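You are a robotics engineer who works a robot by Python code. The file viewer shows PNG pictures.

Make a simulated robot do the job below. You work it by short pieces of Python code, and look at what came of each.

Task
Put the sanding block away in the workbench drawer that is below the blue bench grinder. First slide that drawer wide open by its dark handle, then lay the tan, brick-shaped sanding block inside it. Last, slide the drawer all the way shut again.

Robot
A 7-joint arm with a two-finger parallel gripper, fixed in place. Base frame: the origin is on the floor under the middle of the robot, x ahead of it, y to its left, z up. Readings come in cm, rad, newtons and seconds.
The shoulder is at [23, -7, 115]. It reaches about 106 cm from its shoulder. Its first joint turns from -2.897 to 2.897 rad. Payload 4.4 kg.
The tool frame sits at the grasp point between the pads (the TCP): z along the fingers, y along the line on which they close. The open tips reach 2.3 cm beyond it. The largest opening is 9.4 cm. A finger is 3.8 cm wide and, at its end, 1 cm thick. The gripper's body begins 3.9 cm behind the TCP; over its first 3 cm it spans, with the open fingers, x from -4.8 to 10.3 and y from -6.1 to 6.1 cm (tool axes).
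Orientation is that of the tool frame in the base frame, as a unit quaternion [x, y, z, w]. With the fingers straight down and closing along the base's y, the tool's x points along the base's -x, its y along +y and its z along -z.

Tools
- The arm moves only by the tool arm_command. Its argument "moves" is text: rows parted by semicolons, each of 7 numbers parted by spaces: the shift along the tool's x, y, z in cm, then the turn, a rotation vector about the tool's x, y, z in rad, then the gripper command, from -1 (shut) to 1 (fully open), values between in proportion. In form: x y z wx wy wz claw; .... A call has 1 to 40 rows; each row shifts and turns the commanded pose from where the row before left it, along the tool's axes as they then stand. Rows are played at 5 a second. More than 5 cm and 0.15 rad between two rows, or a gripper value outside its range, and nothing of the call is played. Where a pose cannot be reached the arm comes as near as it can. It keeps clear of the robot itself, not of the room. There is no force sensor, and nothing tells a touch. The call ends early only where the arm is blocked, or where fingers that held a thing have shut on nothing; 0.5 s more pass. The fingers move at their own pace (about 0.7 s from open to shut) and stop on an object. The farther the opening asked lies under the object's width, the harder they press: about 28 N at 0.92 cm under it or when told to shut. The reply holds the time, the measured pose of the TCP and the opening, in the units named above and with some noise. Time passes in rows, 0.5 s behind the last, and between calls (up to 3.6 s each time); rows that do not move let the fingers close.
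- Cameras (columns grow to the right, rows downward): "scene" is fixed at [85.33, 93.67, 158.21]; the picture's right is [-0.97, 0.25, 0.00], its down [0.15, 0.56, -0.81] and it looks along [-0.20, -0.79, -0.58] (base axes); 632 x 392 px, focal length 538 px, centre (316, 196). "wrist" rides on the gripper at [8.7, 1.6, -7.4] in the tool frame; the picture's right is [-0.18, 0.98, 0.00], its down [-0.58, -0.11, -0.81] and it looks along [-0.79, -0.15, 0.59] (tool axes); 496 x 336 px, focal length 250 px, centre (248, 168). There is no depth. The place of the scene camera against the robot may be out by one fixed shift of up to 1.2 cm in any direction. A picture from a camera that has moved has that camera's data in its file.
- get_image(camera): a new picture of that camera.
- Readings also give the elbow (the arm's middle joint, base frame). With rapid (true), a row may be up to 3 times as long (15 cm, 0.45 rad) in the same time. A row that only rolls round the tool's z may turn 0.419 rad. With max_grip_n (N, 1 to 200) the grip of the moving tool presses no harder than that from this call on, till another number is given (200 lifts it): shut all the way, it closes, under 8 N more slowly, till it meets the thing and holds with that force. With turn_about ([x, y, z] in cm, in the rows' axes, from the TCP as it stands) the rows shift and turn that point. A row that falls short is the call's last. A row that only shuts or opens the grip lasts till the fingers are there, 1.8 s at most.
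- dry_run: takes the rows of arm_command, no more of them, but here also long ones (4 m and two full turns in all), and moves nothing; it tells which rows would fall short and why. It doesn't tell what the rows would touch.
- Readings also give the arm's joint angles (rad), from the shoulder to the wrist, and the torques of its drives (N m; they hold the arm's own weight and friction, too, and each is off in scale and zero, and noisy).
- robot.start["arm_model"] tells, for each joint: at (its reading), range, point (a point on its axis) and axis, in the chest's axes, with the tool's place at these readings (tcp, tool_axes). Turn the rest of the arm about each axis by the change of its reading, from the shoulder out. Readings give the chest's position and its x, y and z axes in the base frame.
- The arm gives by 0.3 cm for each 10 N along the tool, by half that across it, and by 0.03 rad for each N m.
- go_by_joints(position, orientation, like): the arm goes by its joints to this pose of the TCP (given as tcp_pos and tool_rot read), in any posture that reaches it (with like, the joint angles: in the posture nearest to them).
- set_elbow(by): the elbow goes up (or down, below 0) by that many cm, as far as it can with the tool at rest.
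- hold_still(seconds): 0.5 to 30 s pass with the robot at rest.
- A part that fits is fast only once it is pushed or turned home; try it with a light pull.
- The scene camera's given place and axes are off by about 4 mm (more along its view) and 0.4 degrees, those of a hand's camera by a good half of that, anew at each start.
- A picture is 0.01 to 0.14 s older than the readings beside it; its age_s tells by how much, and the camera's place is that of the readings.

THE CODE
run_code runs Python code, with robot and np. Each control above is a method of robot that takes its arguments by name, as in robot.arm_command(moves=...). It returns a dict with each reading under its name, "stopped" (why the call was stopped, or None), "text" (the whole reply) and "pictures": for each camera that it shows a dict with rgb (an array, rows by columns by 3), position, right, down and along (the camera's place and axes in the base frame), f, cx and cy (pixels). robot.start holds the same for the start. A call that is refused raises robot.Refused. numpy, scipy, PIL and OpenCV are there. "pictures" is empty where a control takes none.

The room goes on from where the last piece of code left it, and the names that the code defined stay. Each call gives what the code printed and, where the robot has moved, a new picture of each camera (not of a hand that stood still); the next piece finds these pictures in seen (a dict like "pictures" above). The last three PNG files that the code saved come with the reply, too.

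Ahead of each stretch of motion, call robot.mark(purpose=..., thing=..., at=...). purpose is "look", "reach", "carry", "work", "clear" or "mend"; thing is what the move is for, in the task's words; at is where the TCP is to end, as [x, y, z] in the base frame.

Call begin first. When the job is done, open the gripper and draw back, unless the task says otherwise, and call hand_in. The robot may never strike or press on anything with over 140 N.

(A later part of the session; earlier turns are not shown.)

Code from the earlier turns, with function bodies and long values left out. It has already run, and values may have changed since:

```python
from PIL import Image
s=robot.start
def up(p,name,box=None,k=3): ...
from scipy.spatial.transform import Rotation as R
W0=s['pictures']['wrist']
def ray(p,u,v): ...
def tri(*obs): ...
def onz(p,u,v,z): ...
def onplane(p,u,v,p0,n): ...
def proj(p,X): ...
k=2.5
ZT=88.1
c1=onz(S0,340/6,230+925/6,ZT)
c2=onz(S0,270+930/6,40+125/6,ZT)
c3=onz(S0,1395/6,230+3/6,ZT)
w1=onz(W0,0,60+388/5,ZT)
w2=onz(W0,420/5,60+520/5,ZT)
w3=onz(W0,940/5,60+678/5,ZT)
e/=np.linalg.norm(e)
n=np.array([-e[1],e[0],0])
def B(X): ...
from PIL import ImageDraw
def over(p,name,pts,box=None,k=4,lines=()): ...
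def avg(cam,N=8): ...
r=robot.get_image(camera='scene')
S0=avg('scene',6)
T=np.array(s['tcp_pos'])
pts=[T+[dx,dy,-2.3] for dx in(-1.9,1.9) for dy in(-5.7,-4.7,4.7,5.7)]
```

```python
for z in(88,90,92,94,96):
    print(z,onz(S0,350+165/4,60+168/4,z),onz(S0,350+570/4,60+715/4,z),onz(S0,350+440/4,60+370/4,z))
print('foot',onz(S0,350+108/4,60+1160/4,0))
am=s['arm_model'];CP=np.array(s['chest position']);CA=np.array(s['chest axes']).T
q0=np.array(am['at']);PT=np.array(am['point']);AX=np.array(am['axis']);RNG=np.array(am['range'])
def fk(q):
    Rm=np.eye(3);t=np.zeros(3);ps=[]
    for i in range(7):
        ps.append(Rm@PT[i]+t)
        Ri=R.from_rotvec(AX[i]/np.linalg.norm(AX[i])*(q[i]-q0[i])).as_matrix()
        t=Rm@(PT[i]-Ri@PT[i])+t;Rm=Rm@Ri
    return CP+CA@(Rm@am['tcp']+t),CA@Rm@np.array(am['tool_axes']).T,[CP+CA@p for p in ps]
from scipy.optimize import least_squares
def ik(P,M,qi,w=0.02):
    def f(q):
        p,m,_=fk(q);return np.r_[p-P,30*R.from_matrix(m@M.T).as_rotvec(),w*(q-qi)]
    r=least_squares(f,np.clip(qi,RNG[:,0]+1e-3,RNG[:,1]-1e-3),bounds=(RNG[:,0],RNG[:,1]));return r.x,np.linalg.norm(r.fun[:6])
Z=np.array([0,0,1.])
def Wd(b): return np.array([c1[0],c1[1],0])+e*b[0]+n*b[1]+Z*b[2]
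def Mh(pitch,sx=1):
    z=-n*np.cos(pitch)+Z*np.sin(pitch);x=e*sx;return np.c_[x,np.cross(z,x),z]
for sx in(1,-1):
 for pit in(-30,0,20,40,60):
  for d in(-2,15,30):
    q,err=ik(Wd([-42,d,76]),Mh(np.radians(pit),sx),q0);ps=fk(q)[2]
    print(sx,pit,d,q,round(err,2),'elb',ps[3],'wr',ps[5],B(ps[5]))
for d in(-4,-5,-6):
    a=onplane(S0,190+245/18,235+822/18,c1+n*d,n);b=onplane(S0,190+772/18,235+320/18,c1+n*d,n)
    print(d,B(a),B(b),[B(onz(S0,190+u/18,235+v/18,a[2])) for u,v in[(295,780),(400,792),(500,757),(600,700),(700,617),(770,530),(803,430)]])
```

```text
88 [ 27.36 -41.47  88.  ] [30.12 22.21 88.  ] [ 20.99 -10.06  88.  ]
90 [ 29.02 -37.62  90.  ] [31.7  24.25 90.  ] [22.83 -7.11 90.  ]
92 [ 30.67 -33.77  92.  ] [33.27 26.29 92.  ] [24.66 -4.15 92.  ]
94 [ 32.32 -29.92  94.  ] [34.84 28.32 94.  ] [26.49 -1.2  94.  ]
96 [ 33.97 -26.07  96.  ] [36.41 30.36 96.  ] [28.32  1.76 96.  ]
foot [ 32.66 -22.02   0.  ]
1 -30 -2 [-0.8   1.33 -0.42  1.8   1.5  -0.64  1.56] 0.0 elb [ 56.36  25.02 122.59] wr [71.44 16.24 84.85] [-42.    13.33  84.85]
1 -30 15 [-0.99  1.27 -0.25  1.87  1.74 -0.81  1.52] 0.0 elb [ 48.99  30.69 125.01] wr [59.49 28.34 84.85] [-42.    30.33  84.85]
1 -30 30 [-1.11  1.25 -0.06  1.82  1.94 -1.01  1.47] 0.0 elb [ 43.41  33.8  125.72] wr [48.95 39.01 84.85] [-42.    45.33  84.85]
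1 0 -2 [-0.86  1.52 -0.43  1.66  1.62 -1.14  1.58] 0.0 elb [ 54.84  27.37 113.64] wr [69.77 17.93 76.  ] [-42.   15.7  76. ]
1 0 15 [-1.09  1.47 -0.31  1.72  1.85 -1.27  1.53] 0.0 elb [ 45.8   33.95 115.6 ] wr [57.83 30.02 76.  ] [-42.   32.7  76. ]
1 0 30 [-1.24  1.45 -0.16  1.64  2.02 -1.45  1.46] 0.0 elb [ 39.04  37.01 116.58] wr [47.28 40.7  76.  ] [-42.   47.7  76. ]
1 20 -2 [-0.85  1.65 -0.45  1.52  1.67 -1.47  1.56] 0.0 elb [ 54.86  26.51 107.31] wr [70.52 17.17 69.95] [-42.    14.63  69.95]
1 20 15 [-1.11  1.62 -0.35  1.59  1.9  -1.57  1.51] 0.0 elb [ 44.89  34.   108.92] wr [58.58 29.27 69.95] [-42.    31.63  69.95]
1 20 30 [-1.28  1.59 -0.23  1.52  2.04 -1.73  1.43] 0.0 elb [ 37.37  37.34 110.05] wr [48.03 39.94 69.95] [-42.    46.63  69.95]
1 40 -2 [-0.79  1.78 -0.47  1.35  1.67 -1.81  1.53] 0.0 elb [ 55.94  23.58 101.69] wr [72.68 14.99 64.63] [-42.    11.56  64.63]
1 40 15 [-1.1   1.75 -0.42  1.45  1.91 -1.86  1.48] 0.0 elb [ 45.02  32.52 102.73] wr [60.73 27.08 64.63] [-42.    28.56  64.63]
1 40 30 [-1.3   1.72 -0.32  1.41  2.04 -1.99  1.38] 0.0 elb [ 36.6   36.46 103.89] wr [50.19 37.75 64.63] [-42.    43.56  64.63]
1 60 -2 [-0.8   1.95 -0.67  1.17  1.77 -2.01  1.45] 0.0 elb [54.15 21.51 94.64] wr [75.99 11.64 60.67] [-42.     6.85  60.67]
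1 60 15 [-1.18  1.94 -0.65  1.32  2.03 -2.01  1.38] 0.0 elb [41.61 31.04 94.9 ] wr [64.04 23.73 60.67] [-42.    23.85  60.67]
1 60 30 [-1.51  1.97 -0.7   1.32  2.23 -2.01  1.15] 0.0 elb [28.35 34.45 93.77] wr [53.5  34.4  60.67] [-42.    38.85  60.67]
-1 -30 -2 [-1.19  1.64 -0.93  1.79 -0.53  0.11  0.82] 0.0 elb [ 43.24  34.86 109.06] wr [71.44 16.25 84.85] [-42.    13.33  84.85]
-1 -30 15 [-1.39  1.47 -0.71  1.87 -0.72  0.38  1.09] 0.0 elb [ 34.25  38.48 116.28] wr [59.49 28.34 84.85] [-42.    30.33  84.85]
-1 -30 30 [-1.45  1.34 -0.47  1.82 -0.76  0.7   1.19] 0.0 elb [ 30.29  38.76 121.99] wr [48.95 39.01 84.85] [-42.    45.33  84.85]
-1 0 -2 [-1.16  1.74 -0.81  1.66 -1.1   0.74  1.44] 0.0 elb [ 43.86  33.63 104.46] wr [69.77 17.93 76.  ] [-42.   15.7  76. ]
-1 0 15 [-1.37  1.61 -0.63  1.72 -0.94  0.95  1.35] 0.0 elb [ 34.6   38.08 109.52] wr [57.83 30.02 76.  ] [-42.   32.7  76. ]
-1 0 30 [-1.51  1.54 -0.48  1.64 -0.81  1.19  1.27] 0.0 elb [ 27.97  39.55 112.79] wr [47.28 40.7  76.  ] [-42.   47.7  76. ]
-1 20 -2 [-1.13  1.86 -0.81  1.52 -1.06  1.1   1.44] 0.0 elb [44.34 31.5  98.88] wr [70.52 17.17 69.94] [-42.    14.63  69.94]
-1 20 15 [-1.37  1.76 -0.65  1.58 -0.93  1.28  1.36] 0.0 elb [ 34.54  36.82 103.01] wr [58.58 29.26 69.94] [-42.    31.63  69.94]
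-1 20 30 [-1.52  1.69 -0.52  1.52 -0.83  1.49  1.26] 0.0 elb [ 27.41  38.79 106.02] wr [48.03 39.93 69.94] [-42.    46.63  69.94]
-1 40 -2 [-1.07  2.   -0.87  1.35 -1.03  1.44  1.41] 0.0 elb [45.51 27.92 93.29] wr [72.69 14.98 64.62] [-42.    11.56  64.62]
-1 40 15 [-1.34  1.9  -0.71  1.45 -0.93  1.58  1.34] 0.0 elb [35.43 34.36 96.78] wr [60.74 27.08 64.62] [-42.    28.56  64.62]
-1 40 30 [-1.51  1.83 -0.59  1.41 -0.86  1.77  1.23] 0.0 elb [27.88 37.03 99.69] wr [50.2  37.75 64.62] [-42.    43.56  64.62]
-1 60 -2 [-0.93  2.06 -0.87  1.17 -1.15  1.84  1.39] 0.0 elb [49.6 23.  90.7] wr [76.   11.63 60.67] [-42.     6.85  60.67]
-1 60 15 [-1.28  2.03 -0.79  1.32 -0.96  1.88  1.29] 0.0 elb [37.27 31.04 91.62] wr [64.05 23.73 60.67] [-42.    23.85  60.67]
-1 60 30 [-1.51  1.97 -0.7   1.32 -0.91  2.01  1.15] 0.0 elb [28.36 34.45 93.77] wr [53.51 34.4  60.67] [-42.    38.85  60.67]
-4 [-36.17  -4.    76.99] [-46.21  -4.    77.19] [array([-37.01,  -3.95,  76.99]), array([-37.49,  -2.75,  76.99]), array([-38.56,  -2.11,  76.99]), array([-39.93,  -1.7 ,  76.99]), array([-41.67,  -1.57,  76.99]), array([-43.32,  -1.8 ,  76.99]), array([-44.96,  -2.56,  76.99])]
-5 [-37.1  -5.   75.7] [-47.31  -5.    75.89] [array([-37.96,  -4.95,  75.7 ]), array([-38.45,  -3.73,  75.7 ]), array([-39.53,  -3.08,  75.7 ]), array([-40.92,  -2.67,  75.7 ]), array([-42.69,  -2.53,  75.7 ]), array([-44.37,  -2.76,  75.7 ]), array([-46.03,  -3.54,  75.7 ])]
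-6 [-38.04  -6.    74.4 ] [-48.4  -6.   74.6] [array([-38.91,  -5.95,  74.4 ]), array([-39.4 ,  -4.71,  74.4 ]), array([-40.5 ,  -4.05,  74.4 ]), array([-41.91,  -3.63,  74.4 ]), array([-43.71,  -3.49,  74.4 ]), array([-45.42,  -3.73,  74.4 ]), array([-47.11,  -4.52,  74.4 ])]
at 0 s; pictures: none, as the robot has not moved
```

```python
from scipy.spatial.transform import Slerp
from scipy.interpolate import CubicSpline
cmdP=np.array(s['tcp_pos'],float);cmdM=R.from_quat(s['tool_rot']).as_matrix();cmdG=1.0
def G(cm): return float(np.clip(2*cm/9.4-1,-1,1))
def rows_of(poses,P=None,M=None):
    P=cmdP if P is None else P;M=cmdM if M is None else M;out=[]
    for p,m,g in poses:
        d=M.T@(p-P);w=R.from_matrix(M.T@m).as_rotvec()
        assert np.linalg.norm(d)<=5 and np.linalg.norm(w)<=0.15,(np.linalg.norm(d),np.linalg.norm(w))
        out.append(' '.join('%.4f'%x for x in d)+' '+' '.join('%.5f'%x for x in w)+' %.3f'%g);P,M=p,m
    return '; '.join(out)
def ease(N,a=0.25):
    t=(np.arange(N)+.5)/N;v=np.minimum(1,np.minimum(t,1-t)/a);c=np.cumsum(v);return c/c[-1]
def bez(C,t):
    C=[np.array(c,float) for c in C]
    while len(C)>1:C=[(1-t)*a+t*b for a,b in zip(C[:-1],C[1:])]
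    return C[0]
def path(ctrl,M1,g1,N,rspan=(0,1),gspan=(0,1),P=None,M=None,g0=None,a=0.25):
    P=cmdP if P is None else P;M=cmdM if M is None else M;g0=cmdG if g0 is None else g0
    sl=Slerp([0,1],R.from_matrix([M,M1]));out=[]
    f=lambda t,sp:float(np.clip((t-sp[0])/(sp[1]-sp[0]),0,1))
    for t in ease(N,a): out.append((bez([P]+list(ctrl),t),sl(f(t,rspan)).as_matrix(),g0+(g1-g0)*f(t,gspan)))
    return out
log=[]
def play(poses,**kw):
    global cmdP,cmdM,cmdG,last
    r=robot.arm_command(moves=rows_of(poses),**kw);last=r;log.append(r)
    cmdP,cmdM,cmdG=poses[-1]
    print(r['text']);Mm=R.from_quat(r['tool_rot']).as_matrix()
    print('B',B(r['tcp_pos']),'cmd',B(cmdP),'rot err',np.round(R.from_matrix(Mm@cmdM.T).as_rotvec()*1000),'stopped',r['stopped'])
    return r
MH=Mh(0,-1)
print(B(cmdP),'pole',onz(S0,596,198,94.5))
P1=path([Wd([-41.5,38,92]),Wd([-42.2,22,77]),Wd([-42.2,6,77])],MH,G(6),22,rspan=(0,0.92))
print(robot.dry_run(moves=rows_of(P1))['text'])
q=q0.copy()
for p,m,g in P1:
    q,err=ik(p,m,q);ps=fk(q)[2];print(B(p),q,ps[3],ps[5])
```

```text
[-40.73  50.05 113.96] pole [ 8.56 22.63 94.5 ]
every row is in reach
[-40.75  49.85 113.6 ] [-1.13  0.4   0.01  1.91 -0.01  0.83  1.14] [ 32.53  13.1  156.2 ] [ 46.6   43.27 131.3 ]
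[-40.78  49.25 112.52] [-1.13  0.42 -0.    1.92 -0.04  0.83  1.14] [ 32.75  13.72 155.84] [ 46.8   43.28 130.21]
[-40.85  48.24 110.75] [-1.14  0.45 -0.02  1.93 -0.08  0.83  1.14] [ 33.1   14.78 155.2 ] [ 47.13  43.29 128.39]
[-40.93  46.79 108.34] [-1.15  0.49 -0.05  1.94 -0.13  0.82  1.15] [ 33.57  16.32 154.21] [ 47.59  43.27 125.83]
[-41.04  44.87 105.33] [-1.17  0.54 -0.08  1.95 -0.2   0.81  1.16] [ 34.1   18.37 152.77] [ 48.18  43.17 122.52]
[-41.18  42.47 101.81] [-1.19  0.61 -0.13  1.96 -0.28  0.8   1.17] [ 34.64  20.95 150.74] [ 48.92  42.93 118.47]
[-41.3   39.99  98.48] [-1.22  0.69 -0.18  1.96 -0.36  0.79  1.18] [ 35.06  23.55 148.39] [ 49.67  42.54 114.42]
[-41.43  37.46  95.35] [-1.24  0.77 -0.23  1.96 -0.44  0.79  1.2 ] [ 35.35  26.13 145.73] [ 50.44  42.   110.39]
[-41.54  34.86  92.42] [-1.26  0.85 -0.28  1.95 -0.51  0.78  1.22] [ 35.53  28.6  142.75] [ 51.25  41.29 106.41]
[-41.65  32.21  89.72] [-1.28  0.94 -0.33  1.94 -0.58  0.78  1.23] [ 35.63  30.9  139.47] [ 52.1  40.4 102.5]
[-41.75  29.51  87.25] [-1.3   1.02 -0.38  1.92 -0.64  0.78  1.25] [ 35.66  32.96 135.93] [53.   39.32 98.69]
[-41.85  26.76  85.01] [-1.32  1.11 -0.43  1.9  -0.7   0.78  1.27] [ 35.66  34.72 132.18] [53.96 38.04 95.  ]
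[-41.93  23.98  83.03] [-1.33  1.2  -0.48  1.88 -0.75  0.79  1.29] [ 35.66  36.12 128.27] [54.99 36.56 91.47]
[-42.01  21.17  81.31] [-1.34  1.29 -0.52  1.85 -0.8   0.79  1.31] [ 35.69  37.15 124.26] [56.09 34.87 88.11]
[-42.07  18.33  79.86] [-1.34  1.38 -0.57  1.83 -0.85  0.81  1.33] [ 35.78  37.79 120.23] [57.28 32.97 84.98]
[-42.12  15.46  78.7 ] [-1.34  1.47 -0.61  1.8  -0.9   0.82  1.34] [ 35.95  38.03 116.23] [58.55 30.88 82.08]
[-42.16  12.58  77.83] [-1.34  1.56 -0.66  1.77 -0.94  0.84  1.36] [ 36.22  37.89 112.32] [59.93 28.58 79.47]
[-42.18  10.22  77.34] [-1.33  1.62 -0.69  1.75 -0.98  0.85  1.37] [ 36.51  37.51 109.23] [61.12 26.56 77.56]
[-42.19   8.37  77.11] [-1.31  1.65 -0.71  1.74 -1.    0.84  1.39] [ 37.39  37.08 108.15] [62.34 25.17 77.11]
[-42.2    7.05  77.02] [-1.3   1.66 -0.73  1.73 -1.01  0.82  1.39] [ 38.13  36.75 107.67] [63.27 24.23 77.02]
[-42.2    6.26  77.  ] [-1.29  1.67 -0.74  1.73 -1.02  0.81  1.4 ] [ 38.57  36.55 107.4 ] [63.82 23.67 77.  ]
[-42.2   6.   77. ] [-1.28  1.67 -0.74  1.73 -1.02  0.81  1.4 ] [ 38.72  36.49 107.32] [64.01 23.48 77.  ]
at 0 s; pictures: scene, wrist
```

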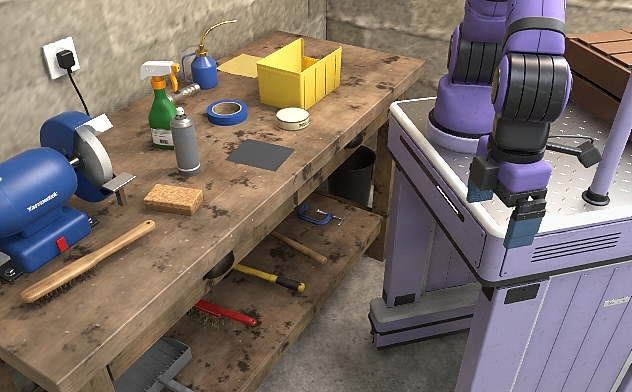

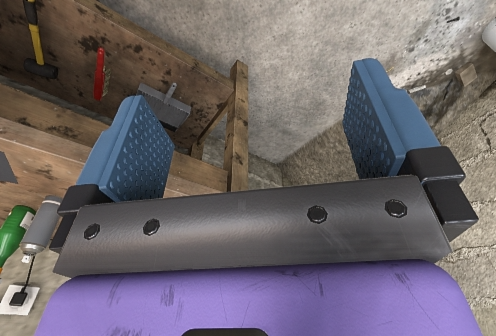

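```python
P1=path([Wd([-41.5,38,92]),Wd([-42.2,22,77]),Wd([-42.2,3.5,77])],MH,G(6),22,rspan=(0,0.92))
robot.mark(purpose='reach',thing='dark handle of the drawer below the bench grinder',at=[round(float(x),1) for x in P1[-1][0]])
r=play(P1)
W1=avg('wrist',4);S1=avg('scene',4)
up(W1,'a.png',k=3);up(S1,'b.png',box=(150,150,450,392),k=4)
```

```text
t: 5.5
tcp_pos: [78.11, 9.26, 76.96]
tool_rot: [0.27, -0.653, 0.654, -0.269]
finger_gap: 6.0
joint angles: [-1.258, 1.691, -0.766, 1.717, -1.033, 0.777, 1.408]
joint torques: [-0.08, -23.69, -15.32, 1.58, -0.14, 1.27, 0.05]
elbow: [39.86, 35.77, 106.42]
joints allow a turn about the tool's z of: [1.396, -4.538]
chest position: [23.16, 0.1, 114.91]
chest axes: [[1.0, 0.0, -0.0012], [0.0, 1.0, -0.0006], [0.0012, 0.0006, 1.0]]
B [-42.16   3.67  76.96] cmd [-42.2   3.5  77. ] rot err [-2.  1.  3.] stopped None
at 6 s; pictures: scene, wrist, a.png, b.png
```

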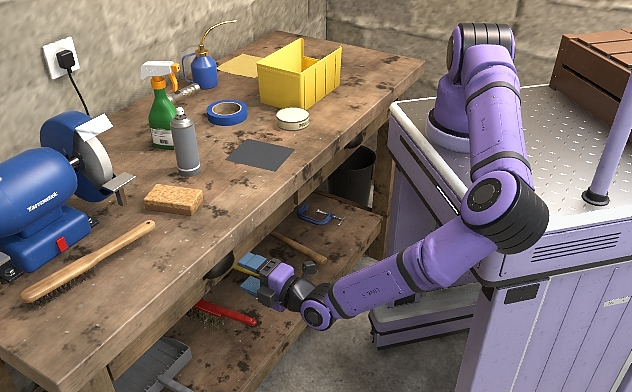

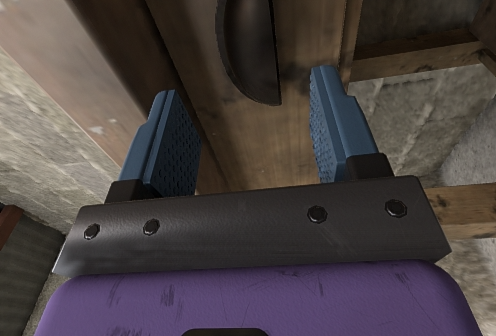

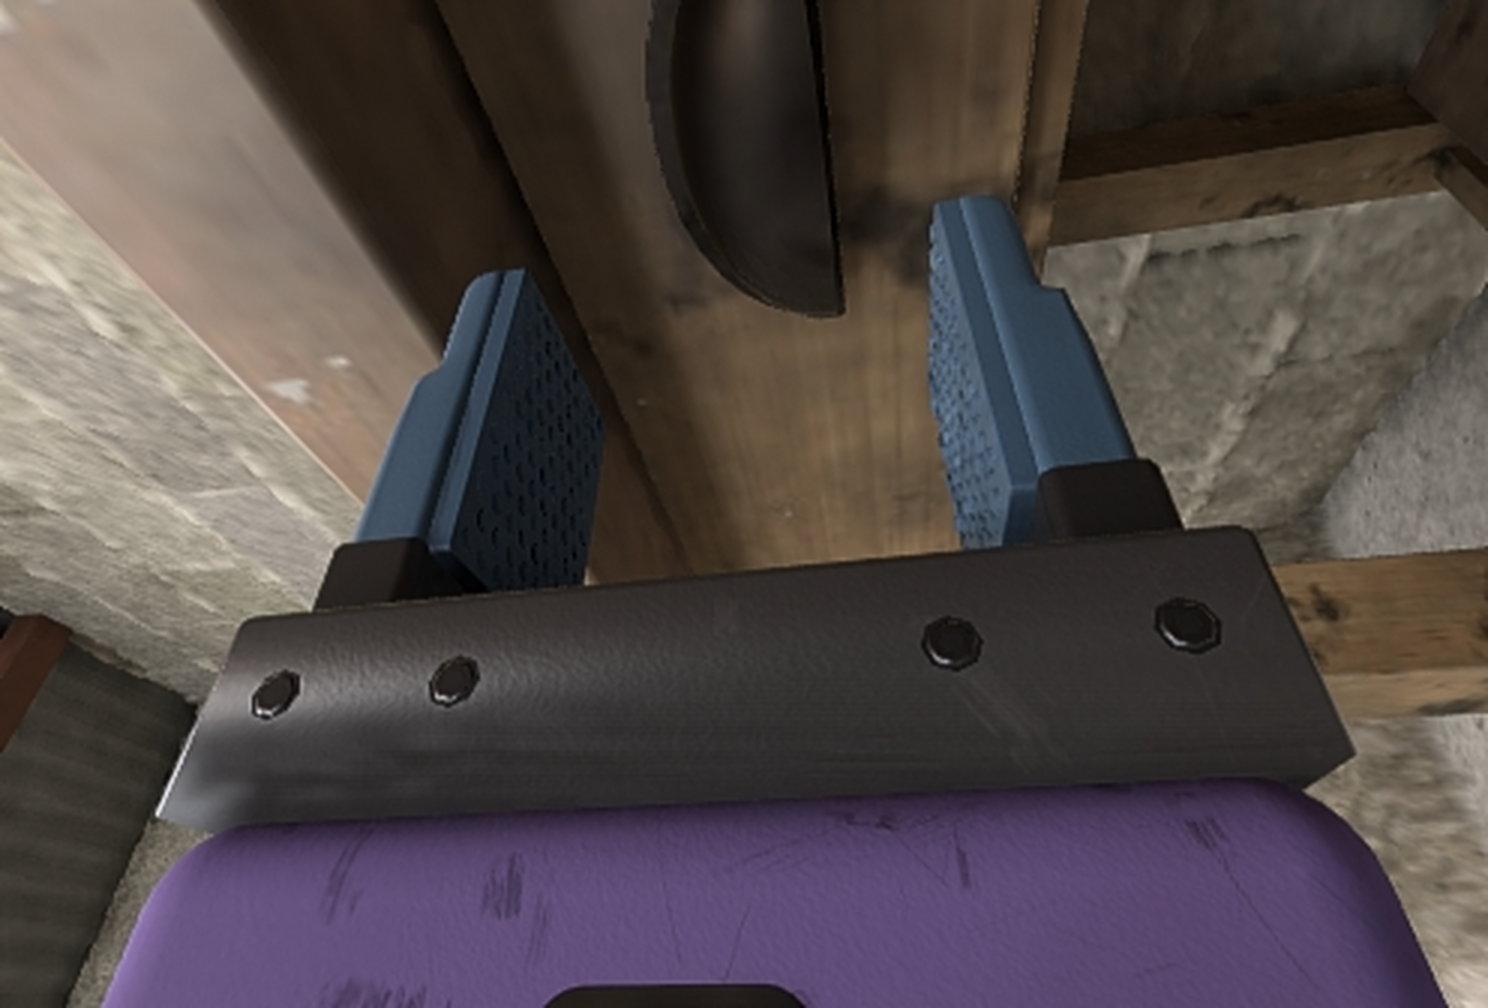

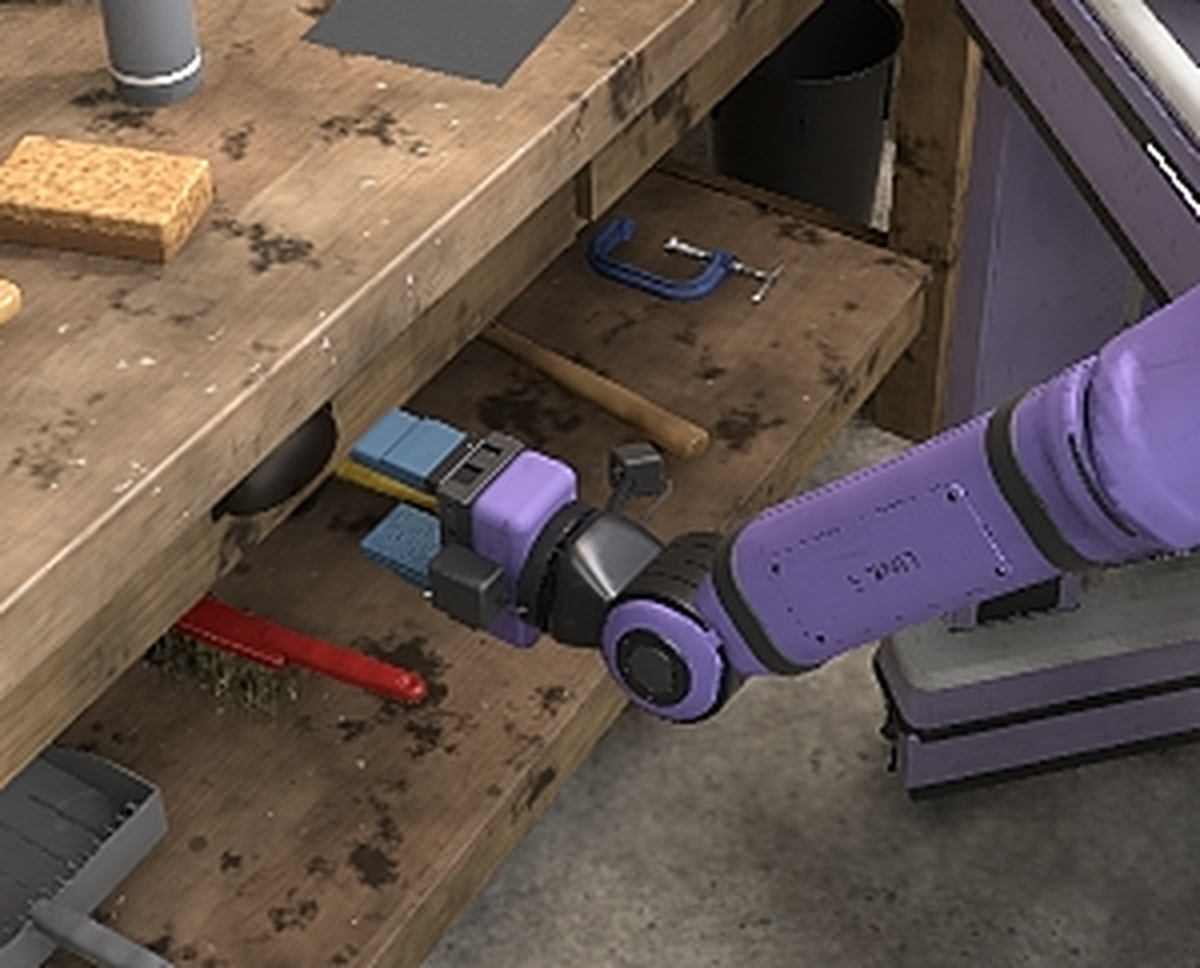

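```python
def gam(p,g=0.55):
    q=dict(p);q['rgb']=255*(np.asarray(p['rgb'])/255.)**g;return q
def TP(r,v): return np.array(r['tcp_pos'])+R.from_quat(r['tool_rot']).as_matrix()@np.array(v,float)
r1=r
pts=[TP(r,[dx,dy,2.3]) for dx in(-1.9,1.9) for dy in(-4,-3,3,4)]
over(gam(W1),'a.png',pts,box=(130,0,380,200),k=6)
over(S1,'b.png',pts,box=(195,235,285,315),k=14)
X,er=tri((W1,845/3,315/3),(S0,190+245/18,235+822/18));print('flange corner',B(X),er)
print('cam',B(W1['position']))
for d in(-4.5,-5,-5.5,-6):
    print(d,[B(onplane(W1,u/3,v/3,c1+n*d,n)) for u,v in[(845,315),(647,80),(672,70),(440,0),(1037,0),(1088,0)]])
for d in(0,-.5,-1):
    print(d,[B(onplane(W1,u/3,v/3,c1+n*d,n)) for u,v in[(0,135),(360,500),(185,0),(440,350)]])
```

```text
flange corner [-37.36  -5.29  75.1 ] [0.17, 0.17]
cam [-50.88  10.92  75.19]
-4.5 [array([-37.87,  -4.5 ,  74.98]), array([-44.39,  -4.5 ,  78.36]), array([-44.48,  -4.5 ,  77.83]), array([-46.41,  -4.5 ,  81.66]), array([-44.44,  -4.5 ,  71.01]), array([-44.27,  -4.5 ,  70.11])]
-5 [array([-37.45,  -5.  ,  74.97]), array([-44.18,  -5.  ,  78.46]), array([-44.27,  -5.  ,  77.91]), array([-46.27,  -5.  ,  81.87]), array([-44.23,  -5.  ,  70.88]), array([-44.06,  -5.  ,  69.94])]
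-5.5 [array([-37.02,  -5.5 ,  74.97]), array([-43.97,  -5.5 ,  78.57]), array([-44.07,  -5.5 ,  78.  ]), array([-46.12,  -5.5 ,  82.08]), array([-44.02,  -5.5 ,  70.74]), array([-43.85,  -5.5 ,  69.78])]
-6 [array([-36.6 ,  -6.  ,  74.96]), array([-43.76,  -6.  ,  78.67]), array([-43.86,  -6.  ,  78.09]), array([-45.98,  -6.  ,  82.29]), array([-43.82,  -6.  ,  70.61]), array([-43.63,  -6.  ,  69.61])]
0 [array([-47.27,  -0.  ,  87.04]), array([-38.1 ,   0.  ,  87.13]), array([-48.31,   0.  ,  83.  ]), array([-42.22,   0.  ,  82.77])]
-0.5 [array([-47.11,  -0.5 ,  87.59]), array([-37.52,  -0.5 ,  87.68]), array([-48.19,  -0.5 ,  83.35]), array([-41.83,  -0.5 ,  83.11])]
-1 [array([-46.94,  -1.  ,  88.13]), array([-36.93,  -1.  ,  88.23]), array([-48.08,  -1.  ,  83.71]), array([-41.43,  -1.  ,  83.46])]
at 6 s; pictures: a.png, b.png
```

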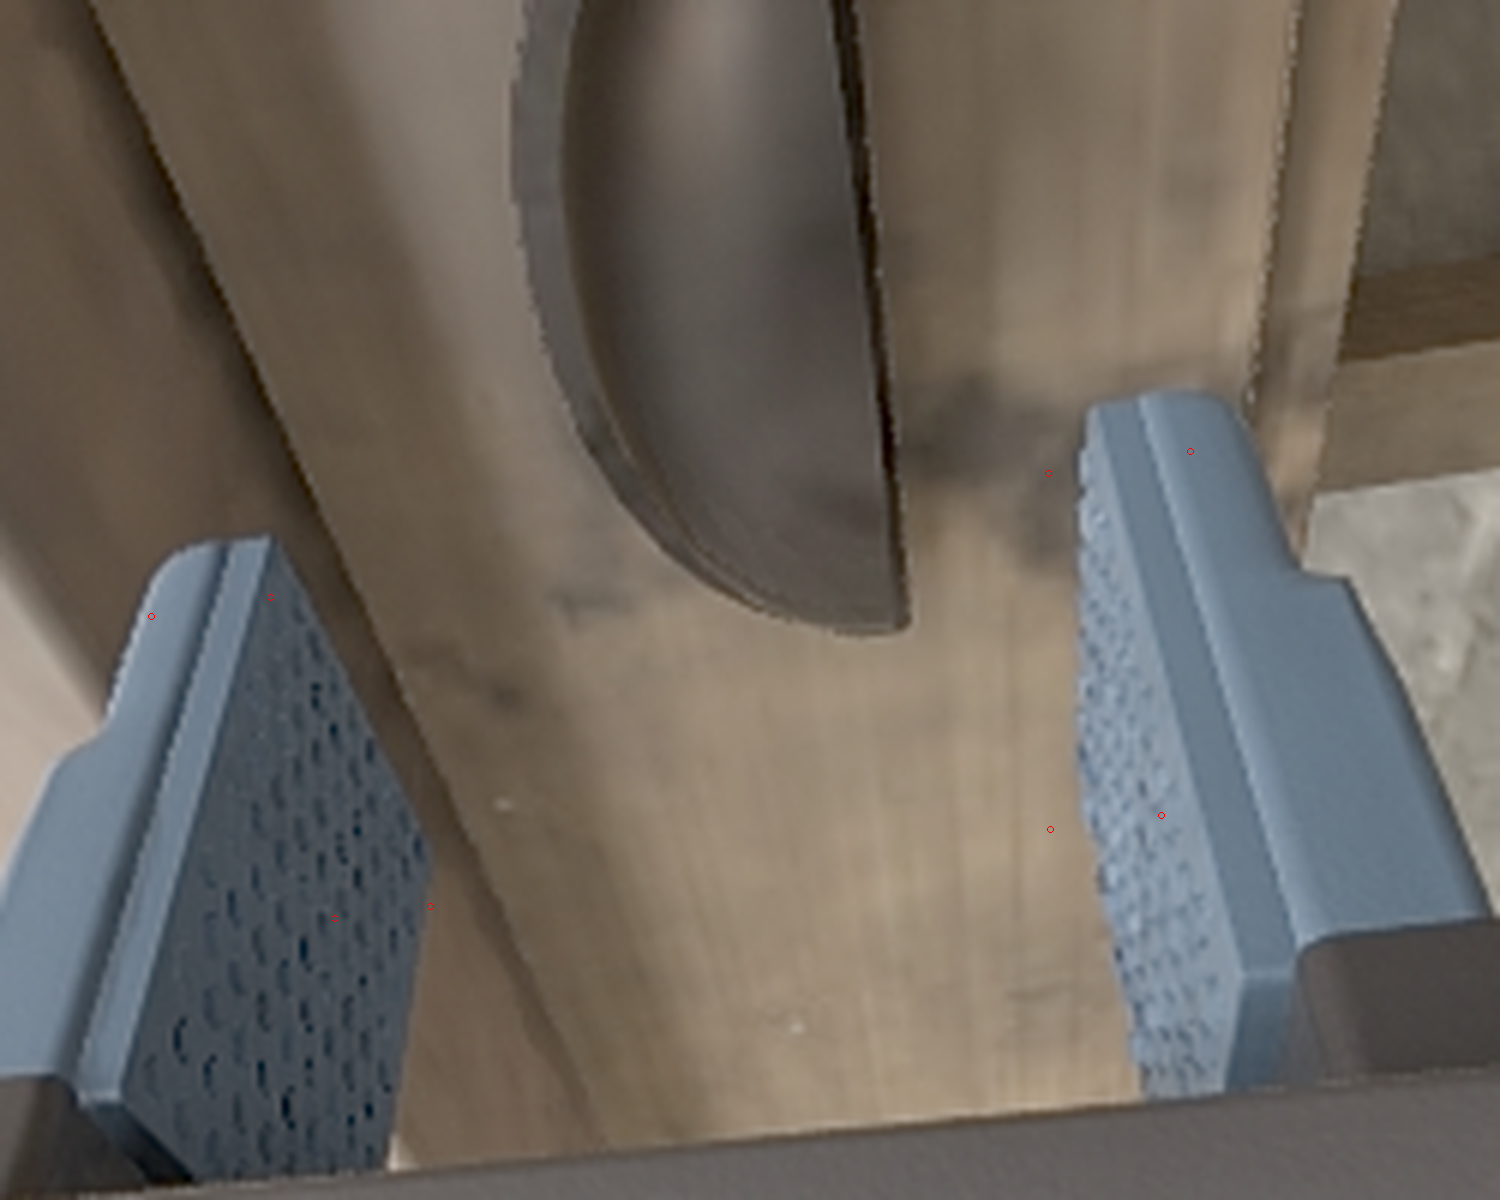

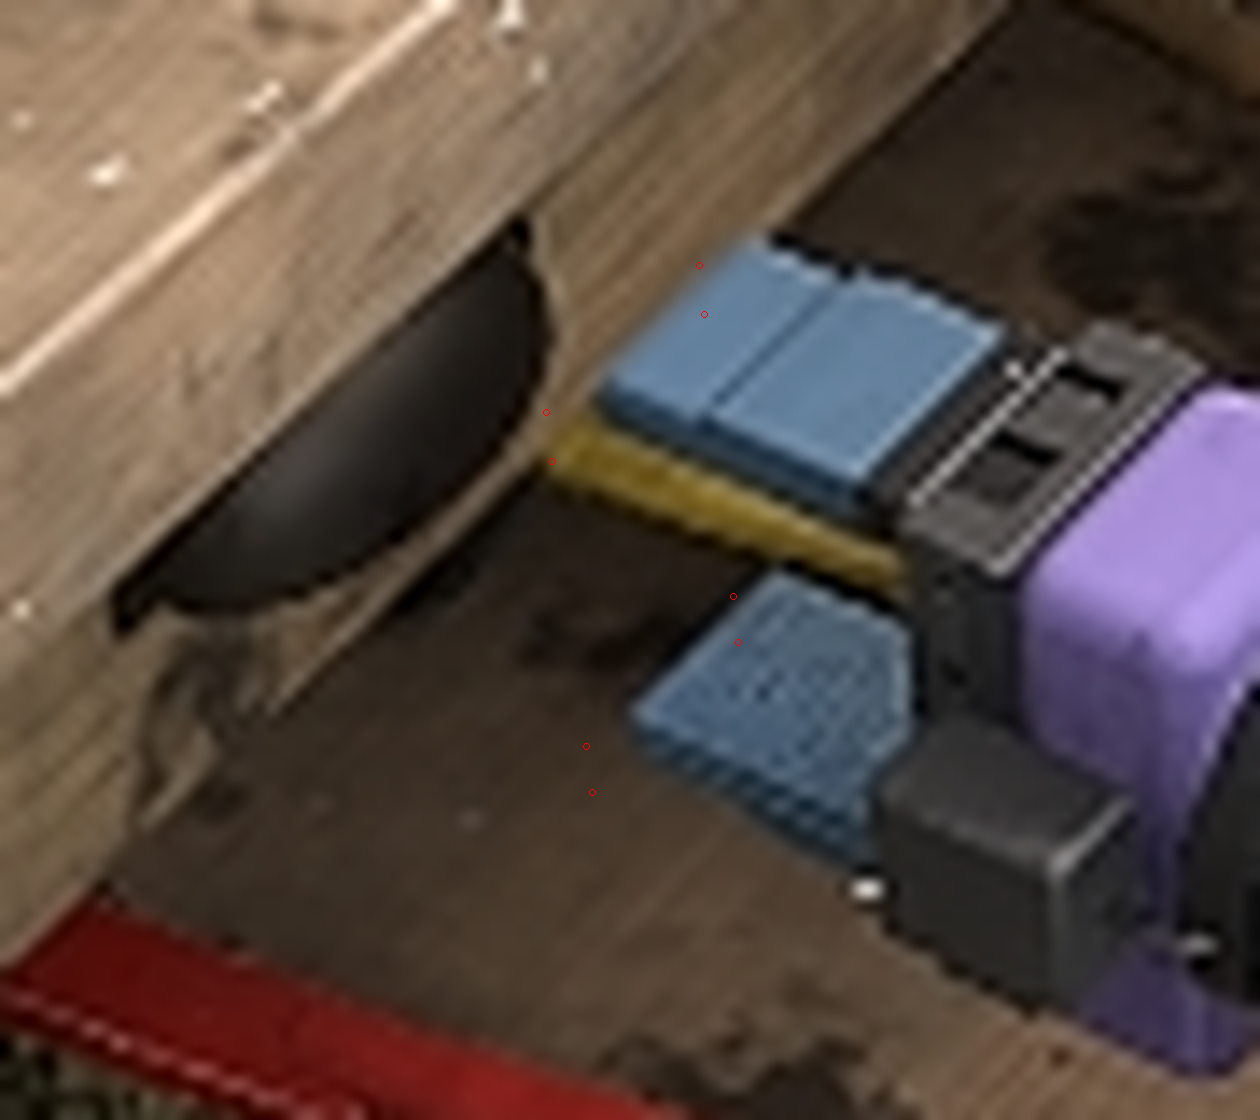

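```python
def pose(r): return np.array(r['tcp_pos'],float),R.from_quat(r['tool_rot']).as_matrix()
def camM(p): return np.c_[p['right'],p['down'],p['along']]
def corr(p,x):
    q=dict(p);M=camM(p);q['position']=np.array(p['position'])+M@x[:3];M=M@R.from_rotvec(x[3:6]).as_matrix()
    q['right'],q['down'],q['along']=M.T;return q
Pp,Mm=pose(r1);WT=dict(W1);WT['position']=Mm.T@(W1['position']-Pp);WT['right'],WT['down'],WT['along']=(Mm.T@camM(W1)).T
print(WT['position'],WT['along']); Pp,Mm=pose(s);print(Mm.T@(W0['position']-Pp))
WT['position']=np.array([8.7,1.6,-7.4])
fw=[([1.9,-3,2.3],130+270/6,537/6),([-1.9,-3,2.3],130+434/6,850/6),([1.9,3,2.3],130+1088/6,405/6),([-1.9,3,2.3],130+1080/6,770/6),
    ([1.9,-4.7,2.3],708/5,60+176/5),([-1.9,-4.7,2.3],875/5,60+435/5),([1.9,4.7,2.3],884/2.5,153/2.5),([-1.9,4.7,2.3],858/2.5,300/2.5)]
fs=[(TP(r1,[-1.9,3,2.3]),195+632/14,235+715/14),(TP(r1,[1.9,3,2.3]),195+778/14,235+568/14),(TP(r1,[-1.9,-3,2.3]),195+598/14,235+422/14),
    (TP(s,[-1.9,-4.7,2.3]),440+232/8,120+664/8),(TP(s,[1.9,-4.7,2.3]),440+418/8,120+634/8),(TP(s,[-1.9,4.7,2.3]),440+504/8,120+995/8)]
common=[[('s',S0,691/2.5,428/2.5),('w',W0,20/5,60+458/5)],[('s',S0,566/2.5,400/2.5),('w',W0,92/5,60+617/5)],[('s',S0,450/2.5,275/2.5),('w',W0,128/5,60+995/5)],
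 [('s',S0,683/6,230+903/6),('w',W0,1137/5,60+555/5)],[('s',S0,190+245/18,235+822/18),('w',W1,130+910/6,628/6)],[('s',S0,163/2.5,147/2.5),('w',W0,92/5,60+1195/5)],
 [('s',S0,640/2.5,805/2.5),('w',W0,252/2.5,120/2.5)]]
def fit():
    X0=np.concatenate([tri(*[o[1:] for o in c])[0] for c in common])
    def f(x):
        xs,xw=x[:6],x[6:12];res=[xs[:3]/[.6,.6,.8],xs[3:]/.006,xw[:3]/[.2,.2,.4],xw[3:]/.004]
        for X,u,v in fw:res.append((proj(corr(WT,xw),X)-[u,v])/1.2)
        for X,u,v in fs:res.append((proj(corr(S0,xs),X)-[u,v])/.7)
        for i,c in enumerate(common):
            for t,p,u,v in c:res.append((proj(corr(p,xs if t=='s' else xw),x[12+3*i:15+3*i])-[u,v])/.8)
        return np.concatenate(res)
    o=least_squares(f,np.r_[np.zeros(12),X0]);print('xs',o.x[:3],o.x[3:6]*1000,'xw',o.x[6:9],o.x[9:12]*1000);print(o.fun)
    for X in o.x[12:].reshape(-1,3):print(B(X))
    return o.x[:6],o.x[6:12]
xs,xw=fit()
Wc=corr(W1,xw);Sc=corr(S0,xs)
print('cam',B(Wc['position']))
for d in(-5.5,-6,-6.5):
    print(d,[B(onplane(Wc,u/3,v/3,c1+n*d,n)) for u,v in[(845,315),(647,80),(672,70),(440,0),(1037,0),(1088,0)]])
    a=onplane(Sc,190+245/18,235+822/18,c1+n*d,n);b=onplane(Sc,190+772/18,235+320/18,c1+n*d,n)
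    print('  S',B(a),B(b),B(onz(Sc,190+700/18,235+617/18,a[2])),'low',B(onplane(Sc,190+440/18,235+925/18,c1+n*d,n)))
for d in(0,-.5,-1,-1.5):
    print(d,[B(onplane(Wc,u/3,v/3,c1+n*d,n)) for u,v in[(0,135),(360,500),(185,0),(440,350)]],'S',B(onplane(Sc,190+655/18,235+5/18,c1+n*d,n)),B(onplane(Sc,190+760/18,235+275/18,c1+n*d,n)))
```

```text
[ 8.69  1.78 -7.27] [-0.79 -0.15  0.59]
[ 8.7   1.74 -7.26]
xs [-0.12 -0.01 -0.58] [-3.78 -3.88 -0.59] xw [0.03 0.23 0.41] [-5.84 -1.41  1.47]
[-0.2  -0.02 -0.72 -0.63 -0.65 -0.1   0.16  1.15  1.02 -1.46 -0.35  0.37
  0.97 -0.9   0.96  1.33 -0.68 -1.27 -0.27  0.98  0.25 -0.88  0.65 -0.13
 -0.57 -1.93 -0.66  4.39 -0.22 -0.51 -0.23 -0.64 -0.2   0.56  0.2   0.07
  0.63 -0.07 -0.51 -0.27  0.02  0.55 -0.26  0.32  0.   -0.01  0.   -0.01
 -0.03  0.21 -0.11  0.14  0.07  0.14 -0.2   0.22  0.06  0.53 -0.16 -0.12
  0.06 -0.31  0.18 -0.25  0.03  0.05 -0.05  0.06]
[-64.39  -4.79  87.99]
[-62.45 -18.4   87.92]
[-54.35 -23.02 103.85]
[-10.67  -6.18  70.51]
[-36.49  -5.5   75.07]
[-55.29 -61.12 107.79]
[-62.52 -14.15  30.98]
cam [-50.42  10.86  75.24]
-5.5 [array([-36.44,  -5.5 ,  75.06]), array([-43.43,  -5.5 ,  78.64]), array([-43.52,  -5.5 ,  78.08]), array([-45.58,  -5.5 ,  82.14]), array([-43.47,  -5.5 ,  70.83]), array([-43.29,  -5.5 ,  69.86])]
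  S [-36.5   -5.5   75.18] [-46.74  -5.5   75.38] [-42.12  -3.02  75.18] low [-39.4   -5.5   70.91]
-6 [array([-36.02,  -6.  ,  75.05]), array([-43.21,  -6.  ,  78.74]), array([-43.31,  -6.  ,  78.16]), array([-45.44,  -6.  ,  82.35]), array([-43.25,  -6.  ,  70.69]), array([-43.07,  -6.  ,  69.7 ])]
  S [-36.96  -6.    74.53] [-47.28  -6.    74.73] [-42.63  -3.5   74.53] low [-39.88  -6.    70.23]
-6.5 [array([-35.59,  -6.5 ,  75.05]), array([-43.  ,  -6.5 ,  78.85]), array([-43.1 ,  -6.5 ,  78.25]), array([-45.29,  -6.5 ,  82.56]), array([-43.04,  -6.5 ,  70.56]), array([-42.85,  -6.5 ,  69.53])]
  S [-37.42  -6.5   73.88] [-47.82  -6.5   74.09] [-43.13  -3.98  73.88] low [-40.36  -6.5   69.55]
0 [array([-46.78,  -0.  ,  87.08]), array([-37.57,  -0.  ,  87.25]), array([-47.81,  -0.  ,  83.04]), array([-41.71,   0.  ,  82.84])] S [-39.52  -0.    88.21] [-40.68  -0.    83.28]
-0.5 [array([-46.61,  -0.5 ,  87.63]), array([-36.98,  -0.5 ,  87.8 ]), array([-47.69,  -0.5 ,  83.4 ]), array([-41.31,  -0.5 ,  83.19])] S [-40.05  -0.5   87.61] [-41.22  -0.5   82.64]
-1 [array([-46.44,  -1.  ,  88.17]), array([-36.39,  -1.  ,  88.35]), array([-47.57,  -1.  ,  83.75]), array([-40.91,  -1.  ,  83.54])] S [-40.58  -1.    87.01] [-41.76  -1.    82.  ]
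-1.5 [array([-46.28,  -1.5 ,  88.72]), array([-35.79,  -1.5 ,  88.91]), array([-47.45,  -1.5 ,  84.11]), array([-40.51,  -1.5 ,  83.89])] S [-41.11  -1.5   86.41] [-42.3   -1.5   81.36]
at 6 s; pictures: none, as the robot has not moved
```

```python
robot.mark(purpose='reach',thing='dark handle of the drawer below the bench grinder',at=[round(float(x),1) for x in Wd([-41.7,-3.1,76.55])])
P2=path([Wd([-41.7,1,76.55]),Wd([-41.7,-2.6,76.55])],MH,G(4.2),6,gspan=(0,.6))
r2=play(P2)
W2=avg('wrist',6);S2=avg('scene',4)
up(gam(W2),'a.png',box=(130,0,380,220),k=6);up(S2,'b.png',box=(185,235,275,315),k=12)
```

```text
t: 7.1
tcp_pos: [82.8, 5.18, 76.55]
tool_rot: [0.268, -0.654, 0.655, -0.268]
finger_gap: 4.22
joint angles: [-1.168, 1.738, -0.829, 1.658, -1.077, 0.717, 1.426]
joint torques: [0.67, -22.5, -15.46, 2.01, -0.11, 0.91, 0.09]
elbow: [43.75, 33.48, 104.52]
joints allow a turn about the tool's z of: [1.047, -4.538]
chest position: [23.16, 0.1, 114.91]
chest axes: [[1.0, 0.0, -0.0013], [0.0, 1.0, -0.0006], [0.0013, 0.0006, 1.0]]
B [-41.7   -2.53  76.55] cmd [-41.7   -2.6   76.55] rot err [-1. -1. -2.] stopped None
at 7 s; pictures: scene, wrist, a.png, b.png
```

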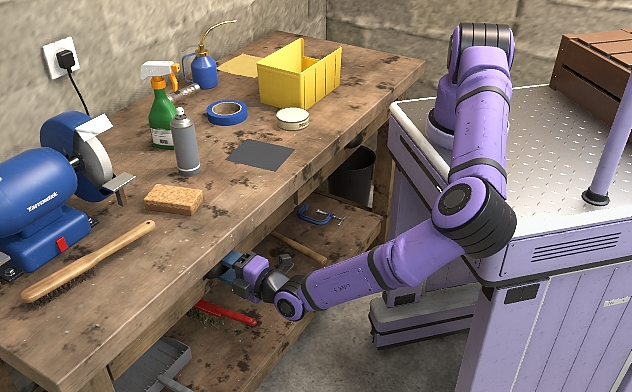

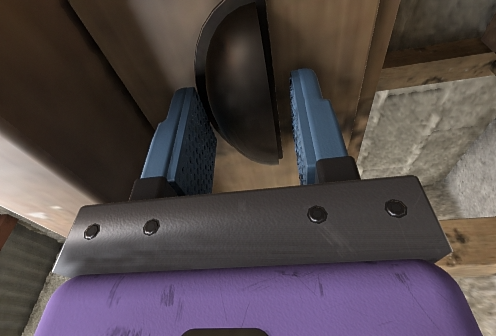

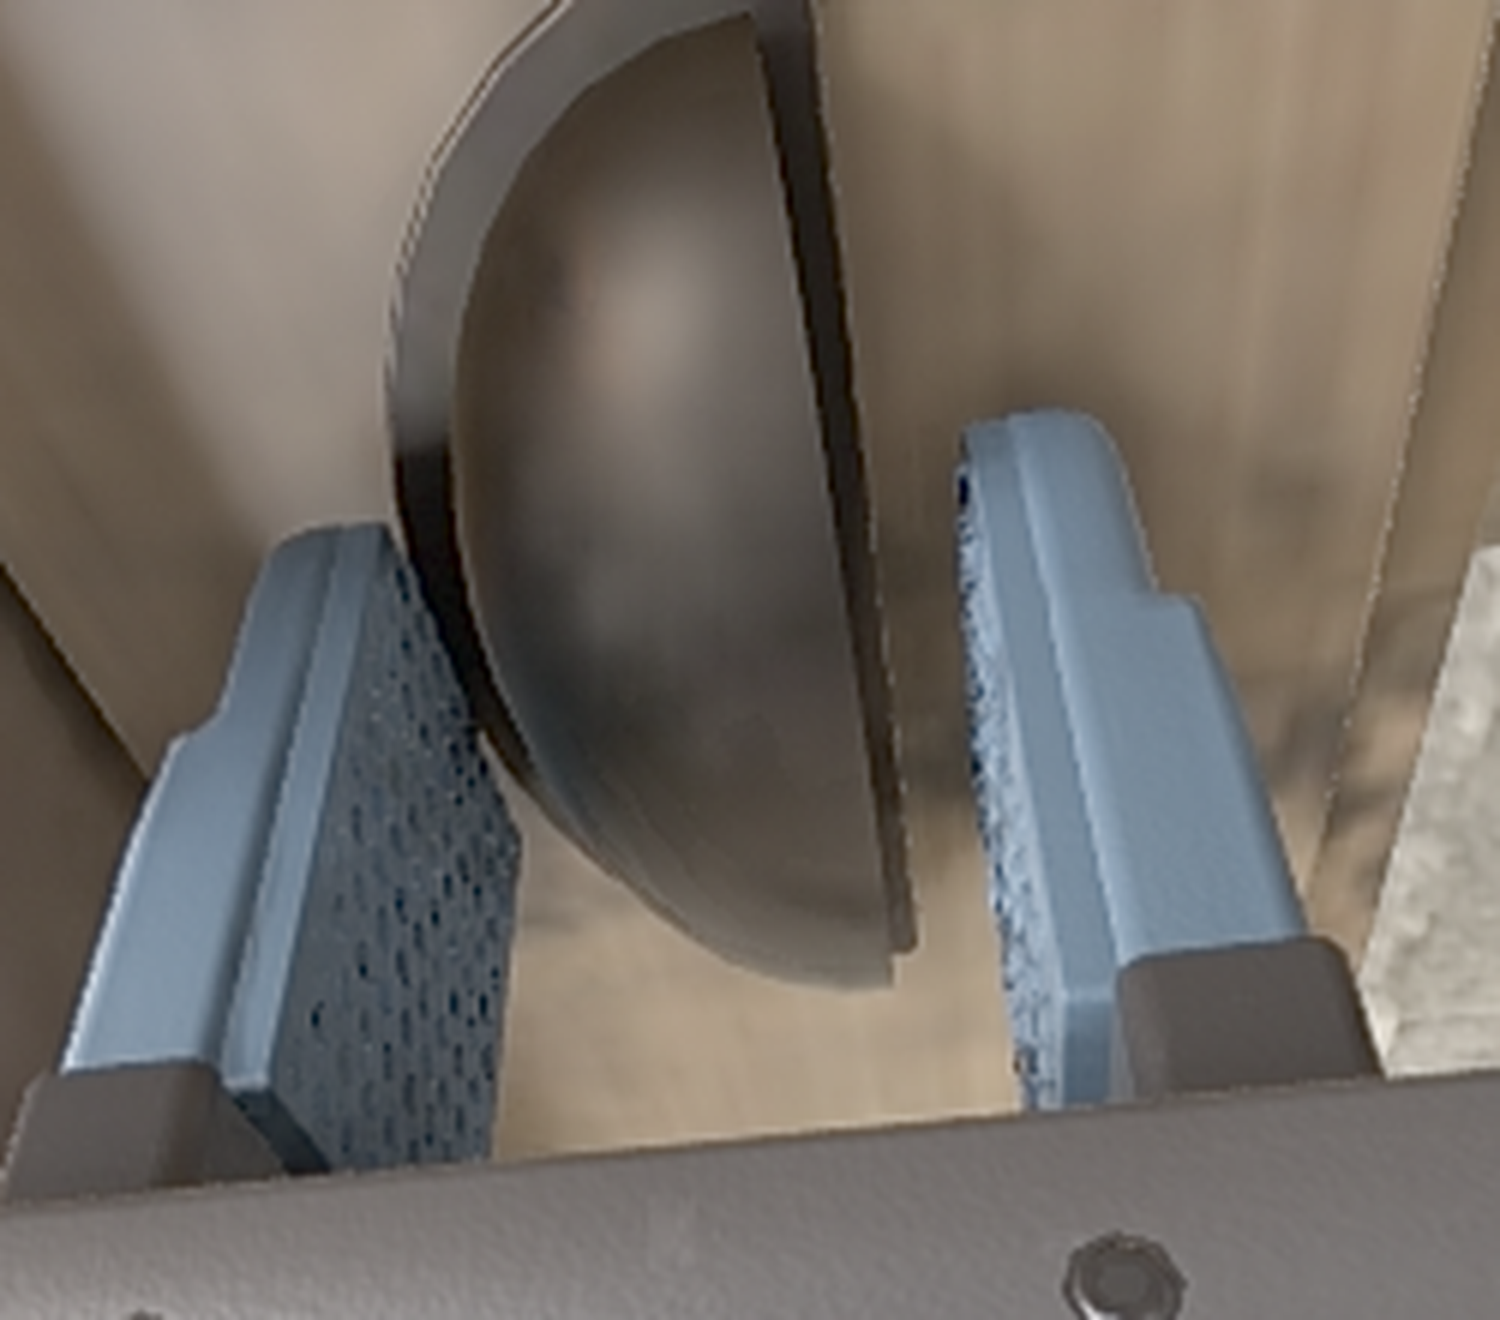

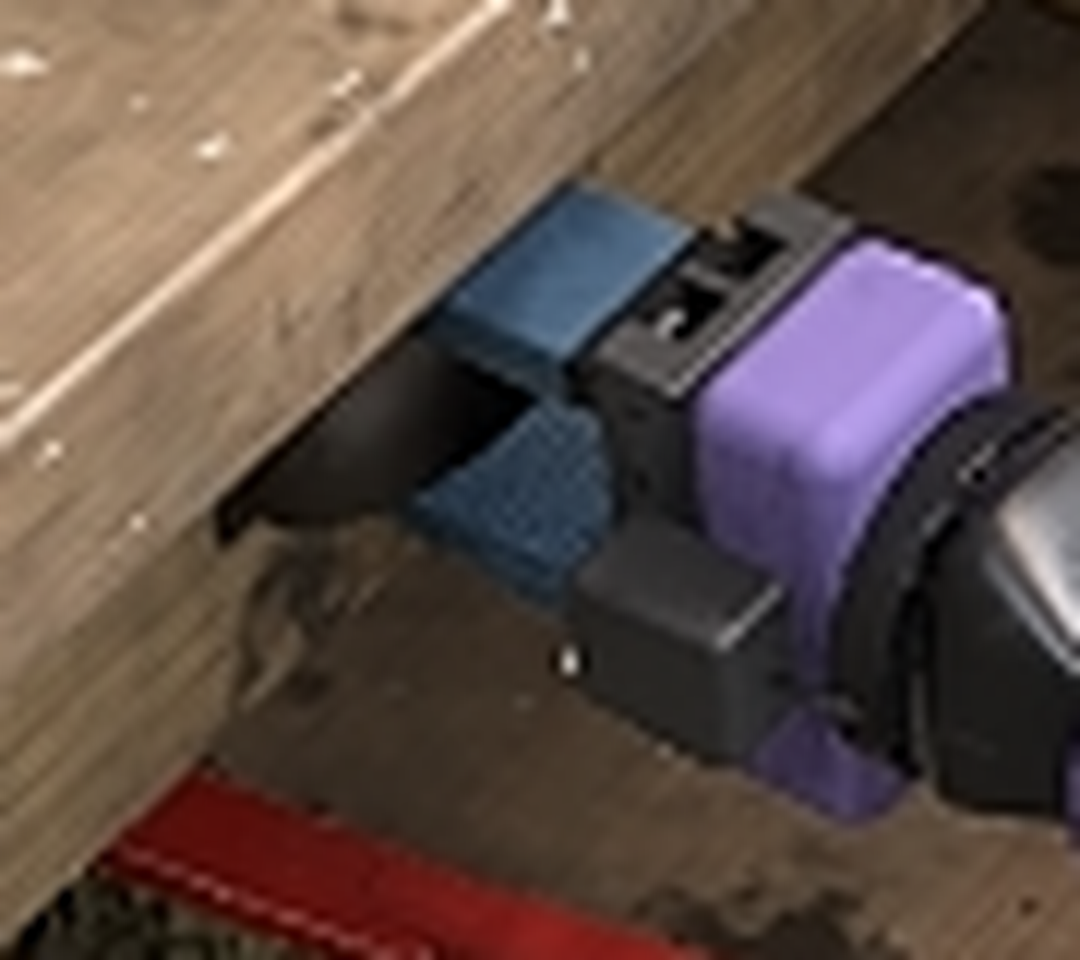

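```python
W2c=corr(W2,xw)
print(B(W2c['position']))
X,er=tri((Wc,130+910/6,628/6),(W2c,130+918/6,948/6));print('flange corner',B(X),er)
for d in(-5.3,-5.6,-5.9):
    print(d,[B(onplane(W2c,130+u/6,v/6,c1+n*d,n)) for u,v in[(918,948),(752,12),(815,0),(400,520),(455,500),(0,560),(1495,20),(1380,570)]])
    print('   ',[B(onplane(Wc,u/3,v/3,c1+n*d,n)) for u,v in[(845,315),(440,0),(1037,0)]])
print([ (proj(W2c,TP(r2,v))-[130,0])*6 for v in([1.9,-2.11,2.3],[1.9,2.11,2.3],[-1.9,-2.11,2.3])])
```

```text
[-49.98   4.85  74.94]
flange corner [-36.05  -6.01  75.08] [0.03, 0.03]
-5.3 [array([-36.96,  -5.3 ,  75.1 ]), array([-46.23,  -5.3 ,  75.4 ]), array([-46.23,  -5.3 ,  75.02]), array([-43.21,  -5.3 ,  78.73]), array([-43.31,  -5.3 ,  78.24]), array([-43.45,  -5.3 ,  82.07]), array([-45.36,  -5.3 ,  71.01]), array([-41.27,  -5.3 ,  71.01])]
    [array([-36.62,  -5.3 ,  75.06]), array([-45.64,  -5.3 ,  82.06]), array([-43.55,  -5.3 ,  70.88])]
-5.6 [array([-36.58,  -5.6 ,  75.1 ]), array([-46.12,  -5.6 ,  75.41]), array([-46.12,  -5.6 ,  75.02]), array([-43.01,  -5.6 ,  78.84]), array([-43.11,  -5.6 ,  78.34]), array([-43.26,  -5.6 ,  82.28]), array([-45.23,  -5.6 ,  70.89]), array([-41.01,  -5.6 ,  70.89])]
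    [array([-36.36,  -5.6 ,  75.06]), array([-45.56,  -5.6 ,  82.18]), array([-43.42,  -5.6 ,  70.8 ])]
-5.9 [array([-36.19,  -5.9 ,  75.11]), array([-46.01,  -5.9 ,  75.43]), array([-46.01,  -5.9 ,  75.02]), array([-42.81,  -5.9 ,  78.96]), array([-42.91,  -5.9 ,  78.44]), array([-43.07,  -5.9 ,  82.49]), array([-45.09,  -5.9 ,  70.77]), array([-40.76,  -5.9 ,  70.77])]
    [array([-36.1 ,  -5.9 ,  75.05]), array([-45.47,  -5.9 ,  82.31]), array([-43.3 ,  -5.9 ,  70.72])]
[array([382.95, 515.16]), array([945.75, 420.76]), array([525.57, 848.37])]
at 7 s; pictures: none, as the robot has not moved
```

```python
pg=Wd([-41.6,-3.15,76.85])
P3=path([pg],MH,G(3.7),2)+[(pg,MH,-1)]
r3=play(P3)
W3=avg('wrist',4)
up(gam(W3),'a.png',box=(130,0,380,220),k=5)
```

```text
t: 8.1
tcp_pos: [83.26, 4.89, 76.86]
tool_rot: [0.266, -0.652, 0.658, -0.268]
finger_gap: 3.36
joint angles: [-1.161, 1.738, -0.838, 1.656, -1.082, 0.714, 1.426]
joint torques: [1.29, -21.97, -11.42, 1.22, -0.04, -0.08, -0.06]
elbow: [43.73, 33.6, 104.35]
joints allow a turn about the tool's z of: [1.222, -4.538]
chest position: [23.14, 0.1, 114.92]
chest axes: [[1.0, 0.0, -0.0011], [0.0, 1.0, -0.0006], [0.0011, 0.0006, 1.0]]
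B [-41.57  -3.06  76.86] cmd [-41.6   -3.15  76.85] rot err [-7. -6. -5.] stopped None
at 8 s; pictures: scene, wrist, a.png
```

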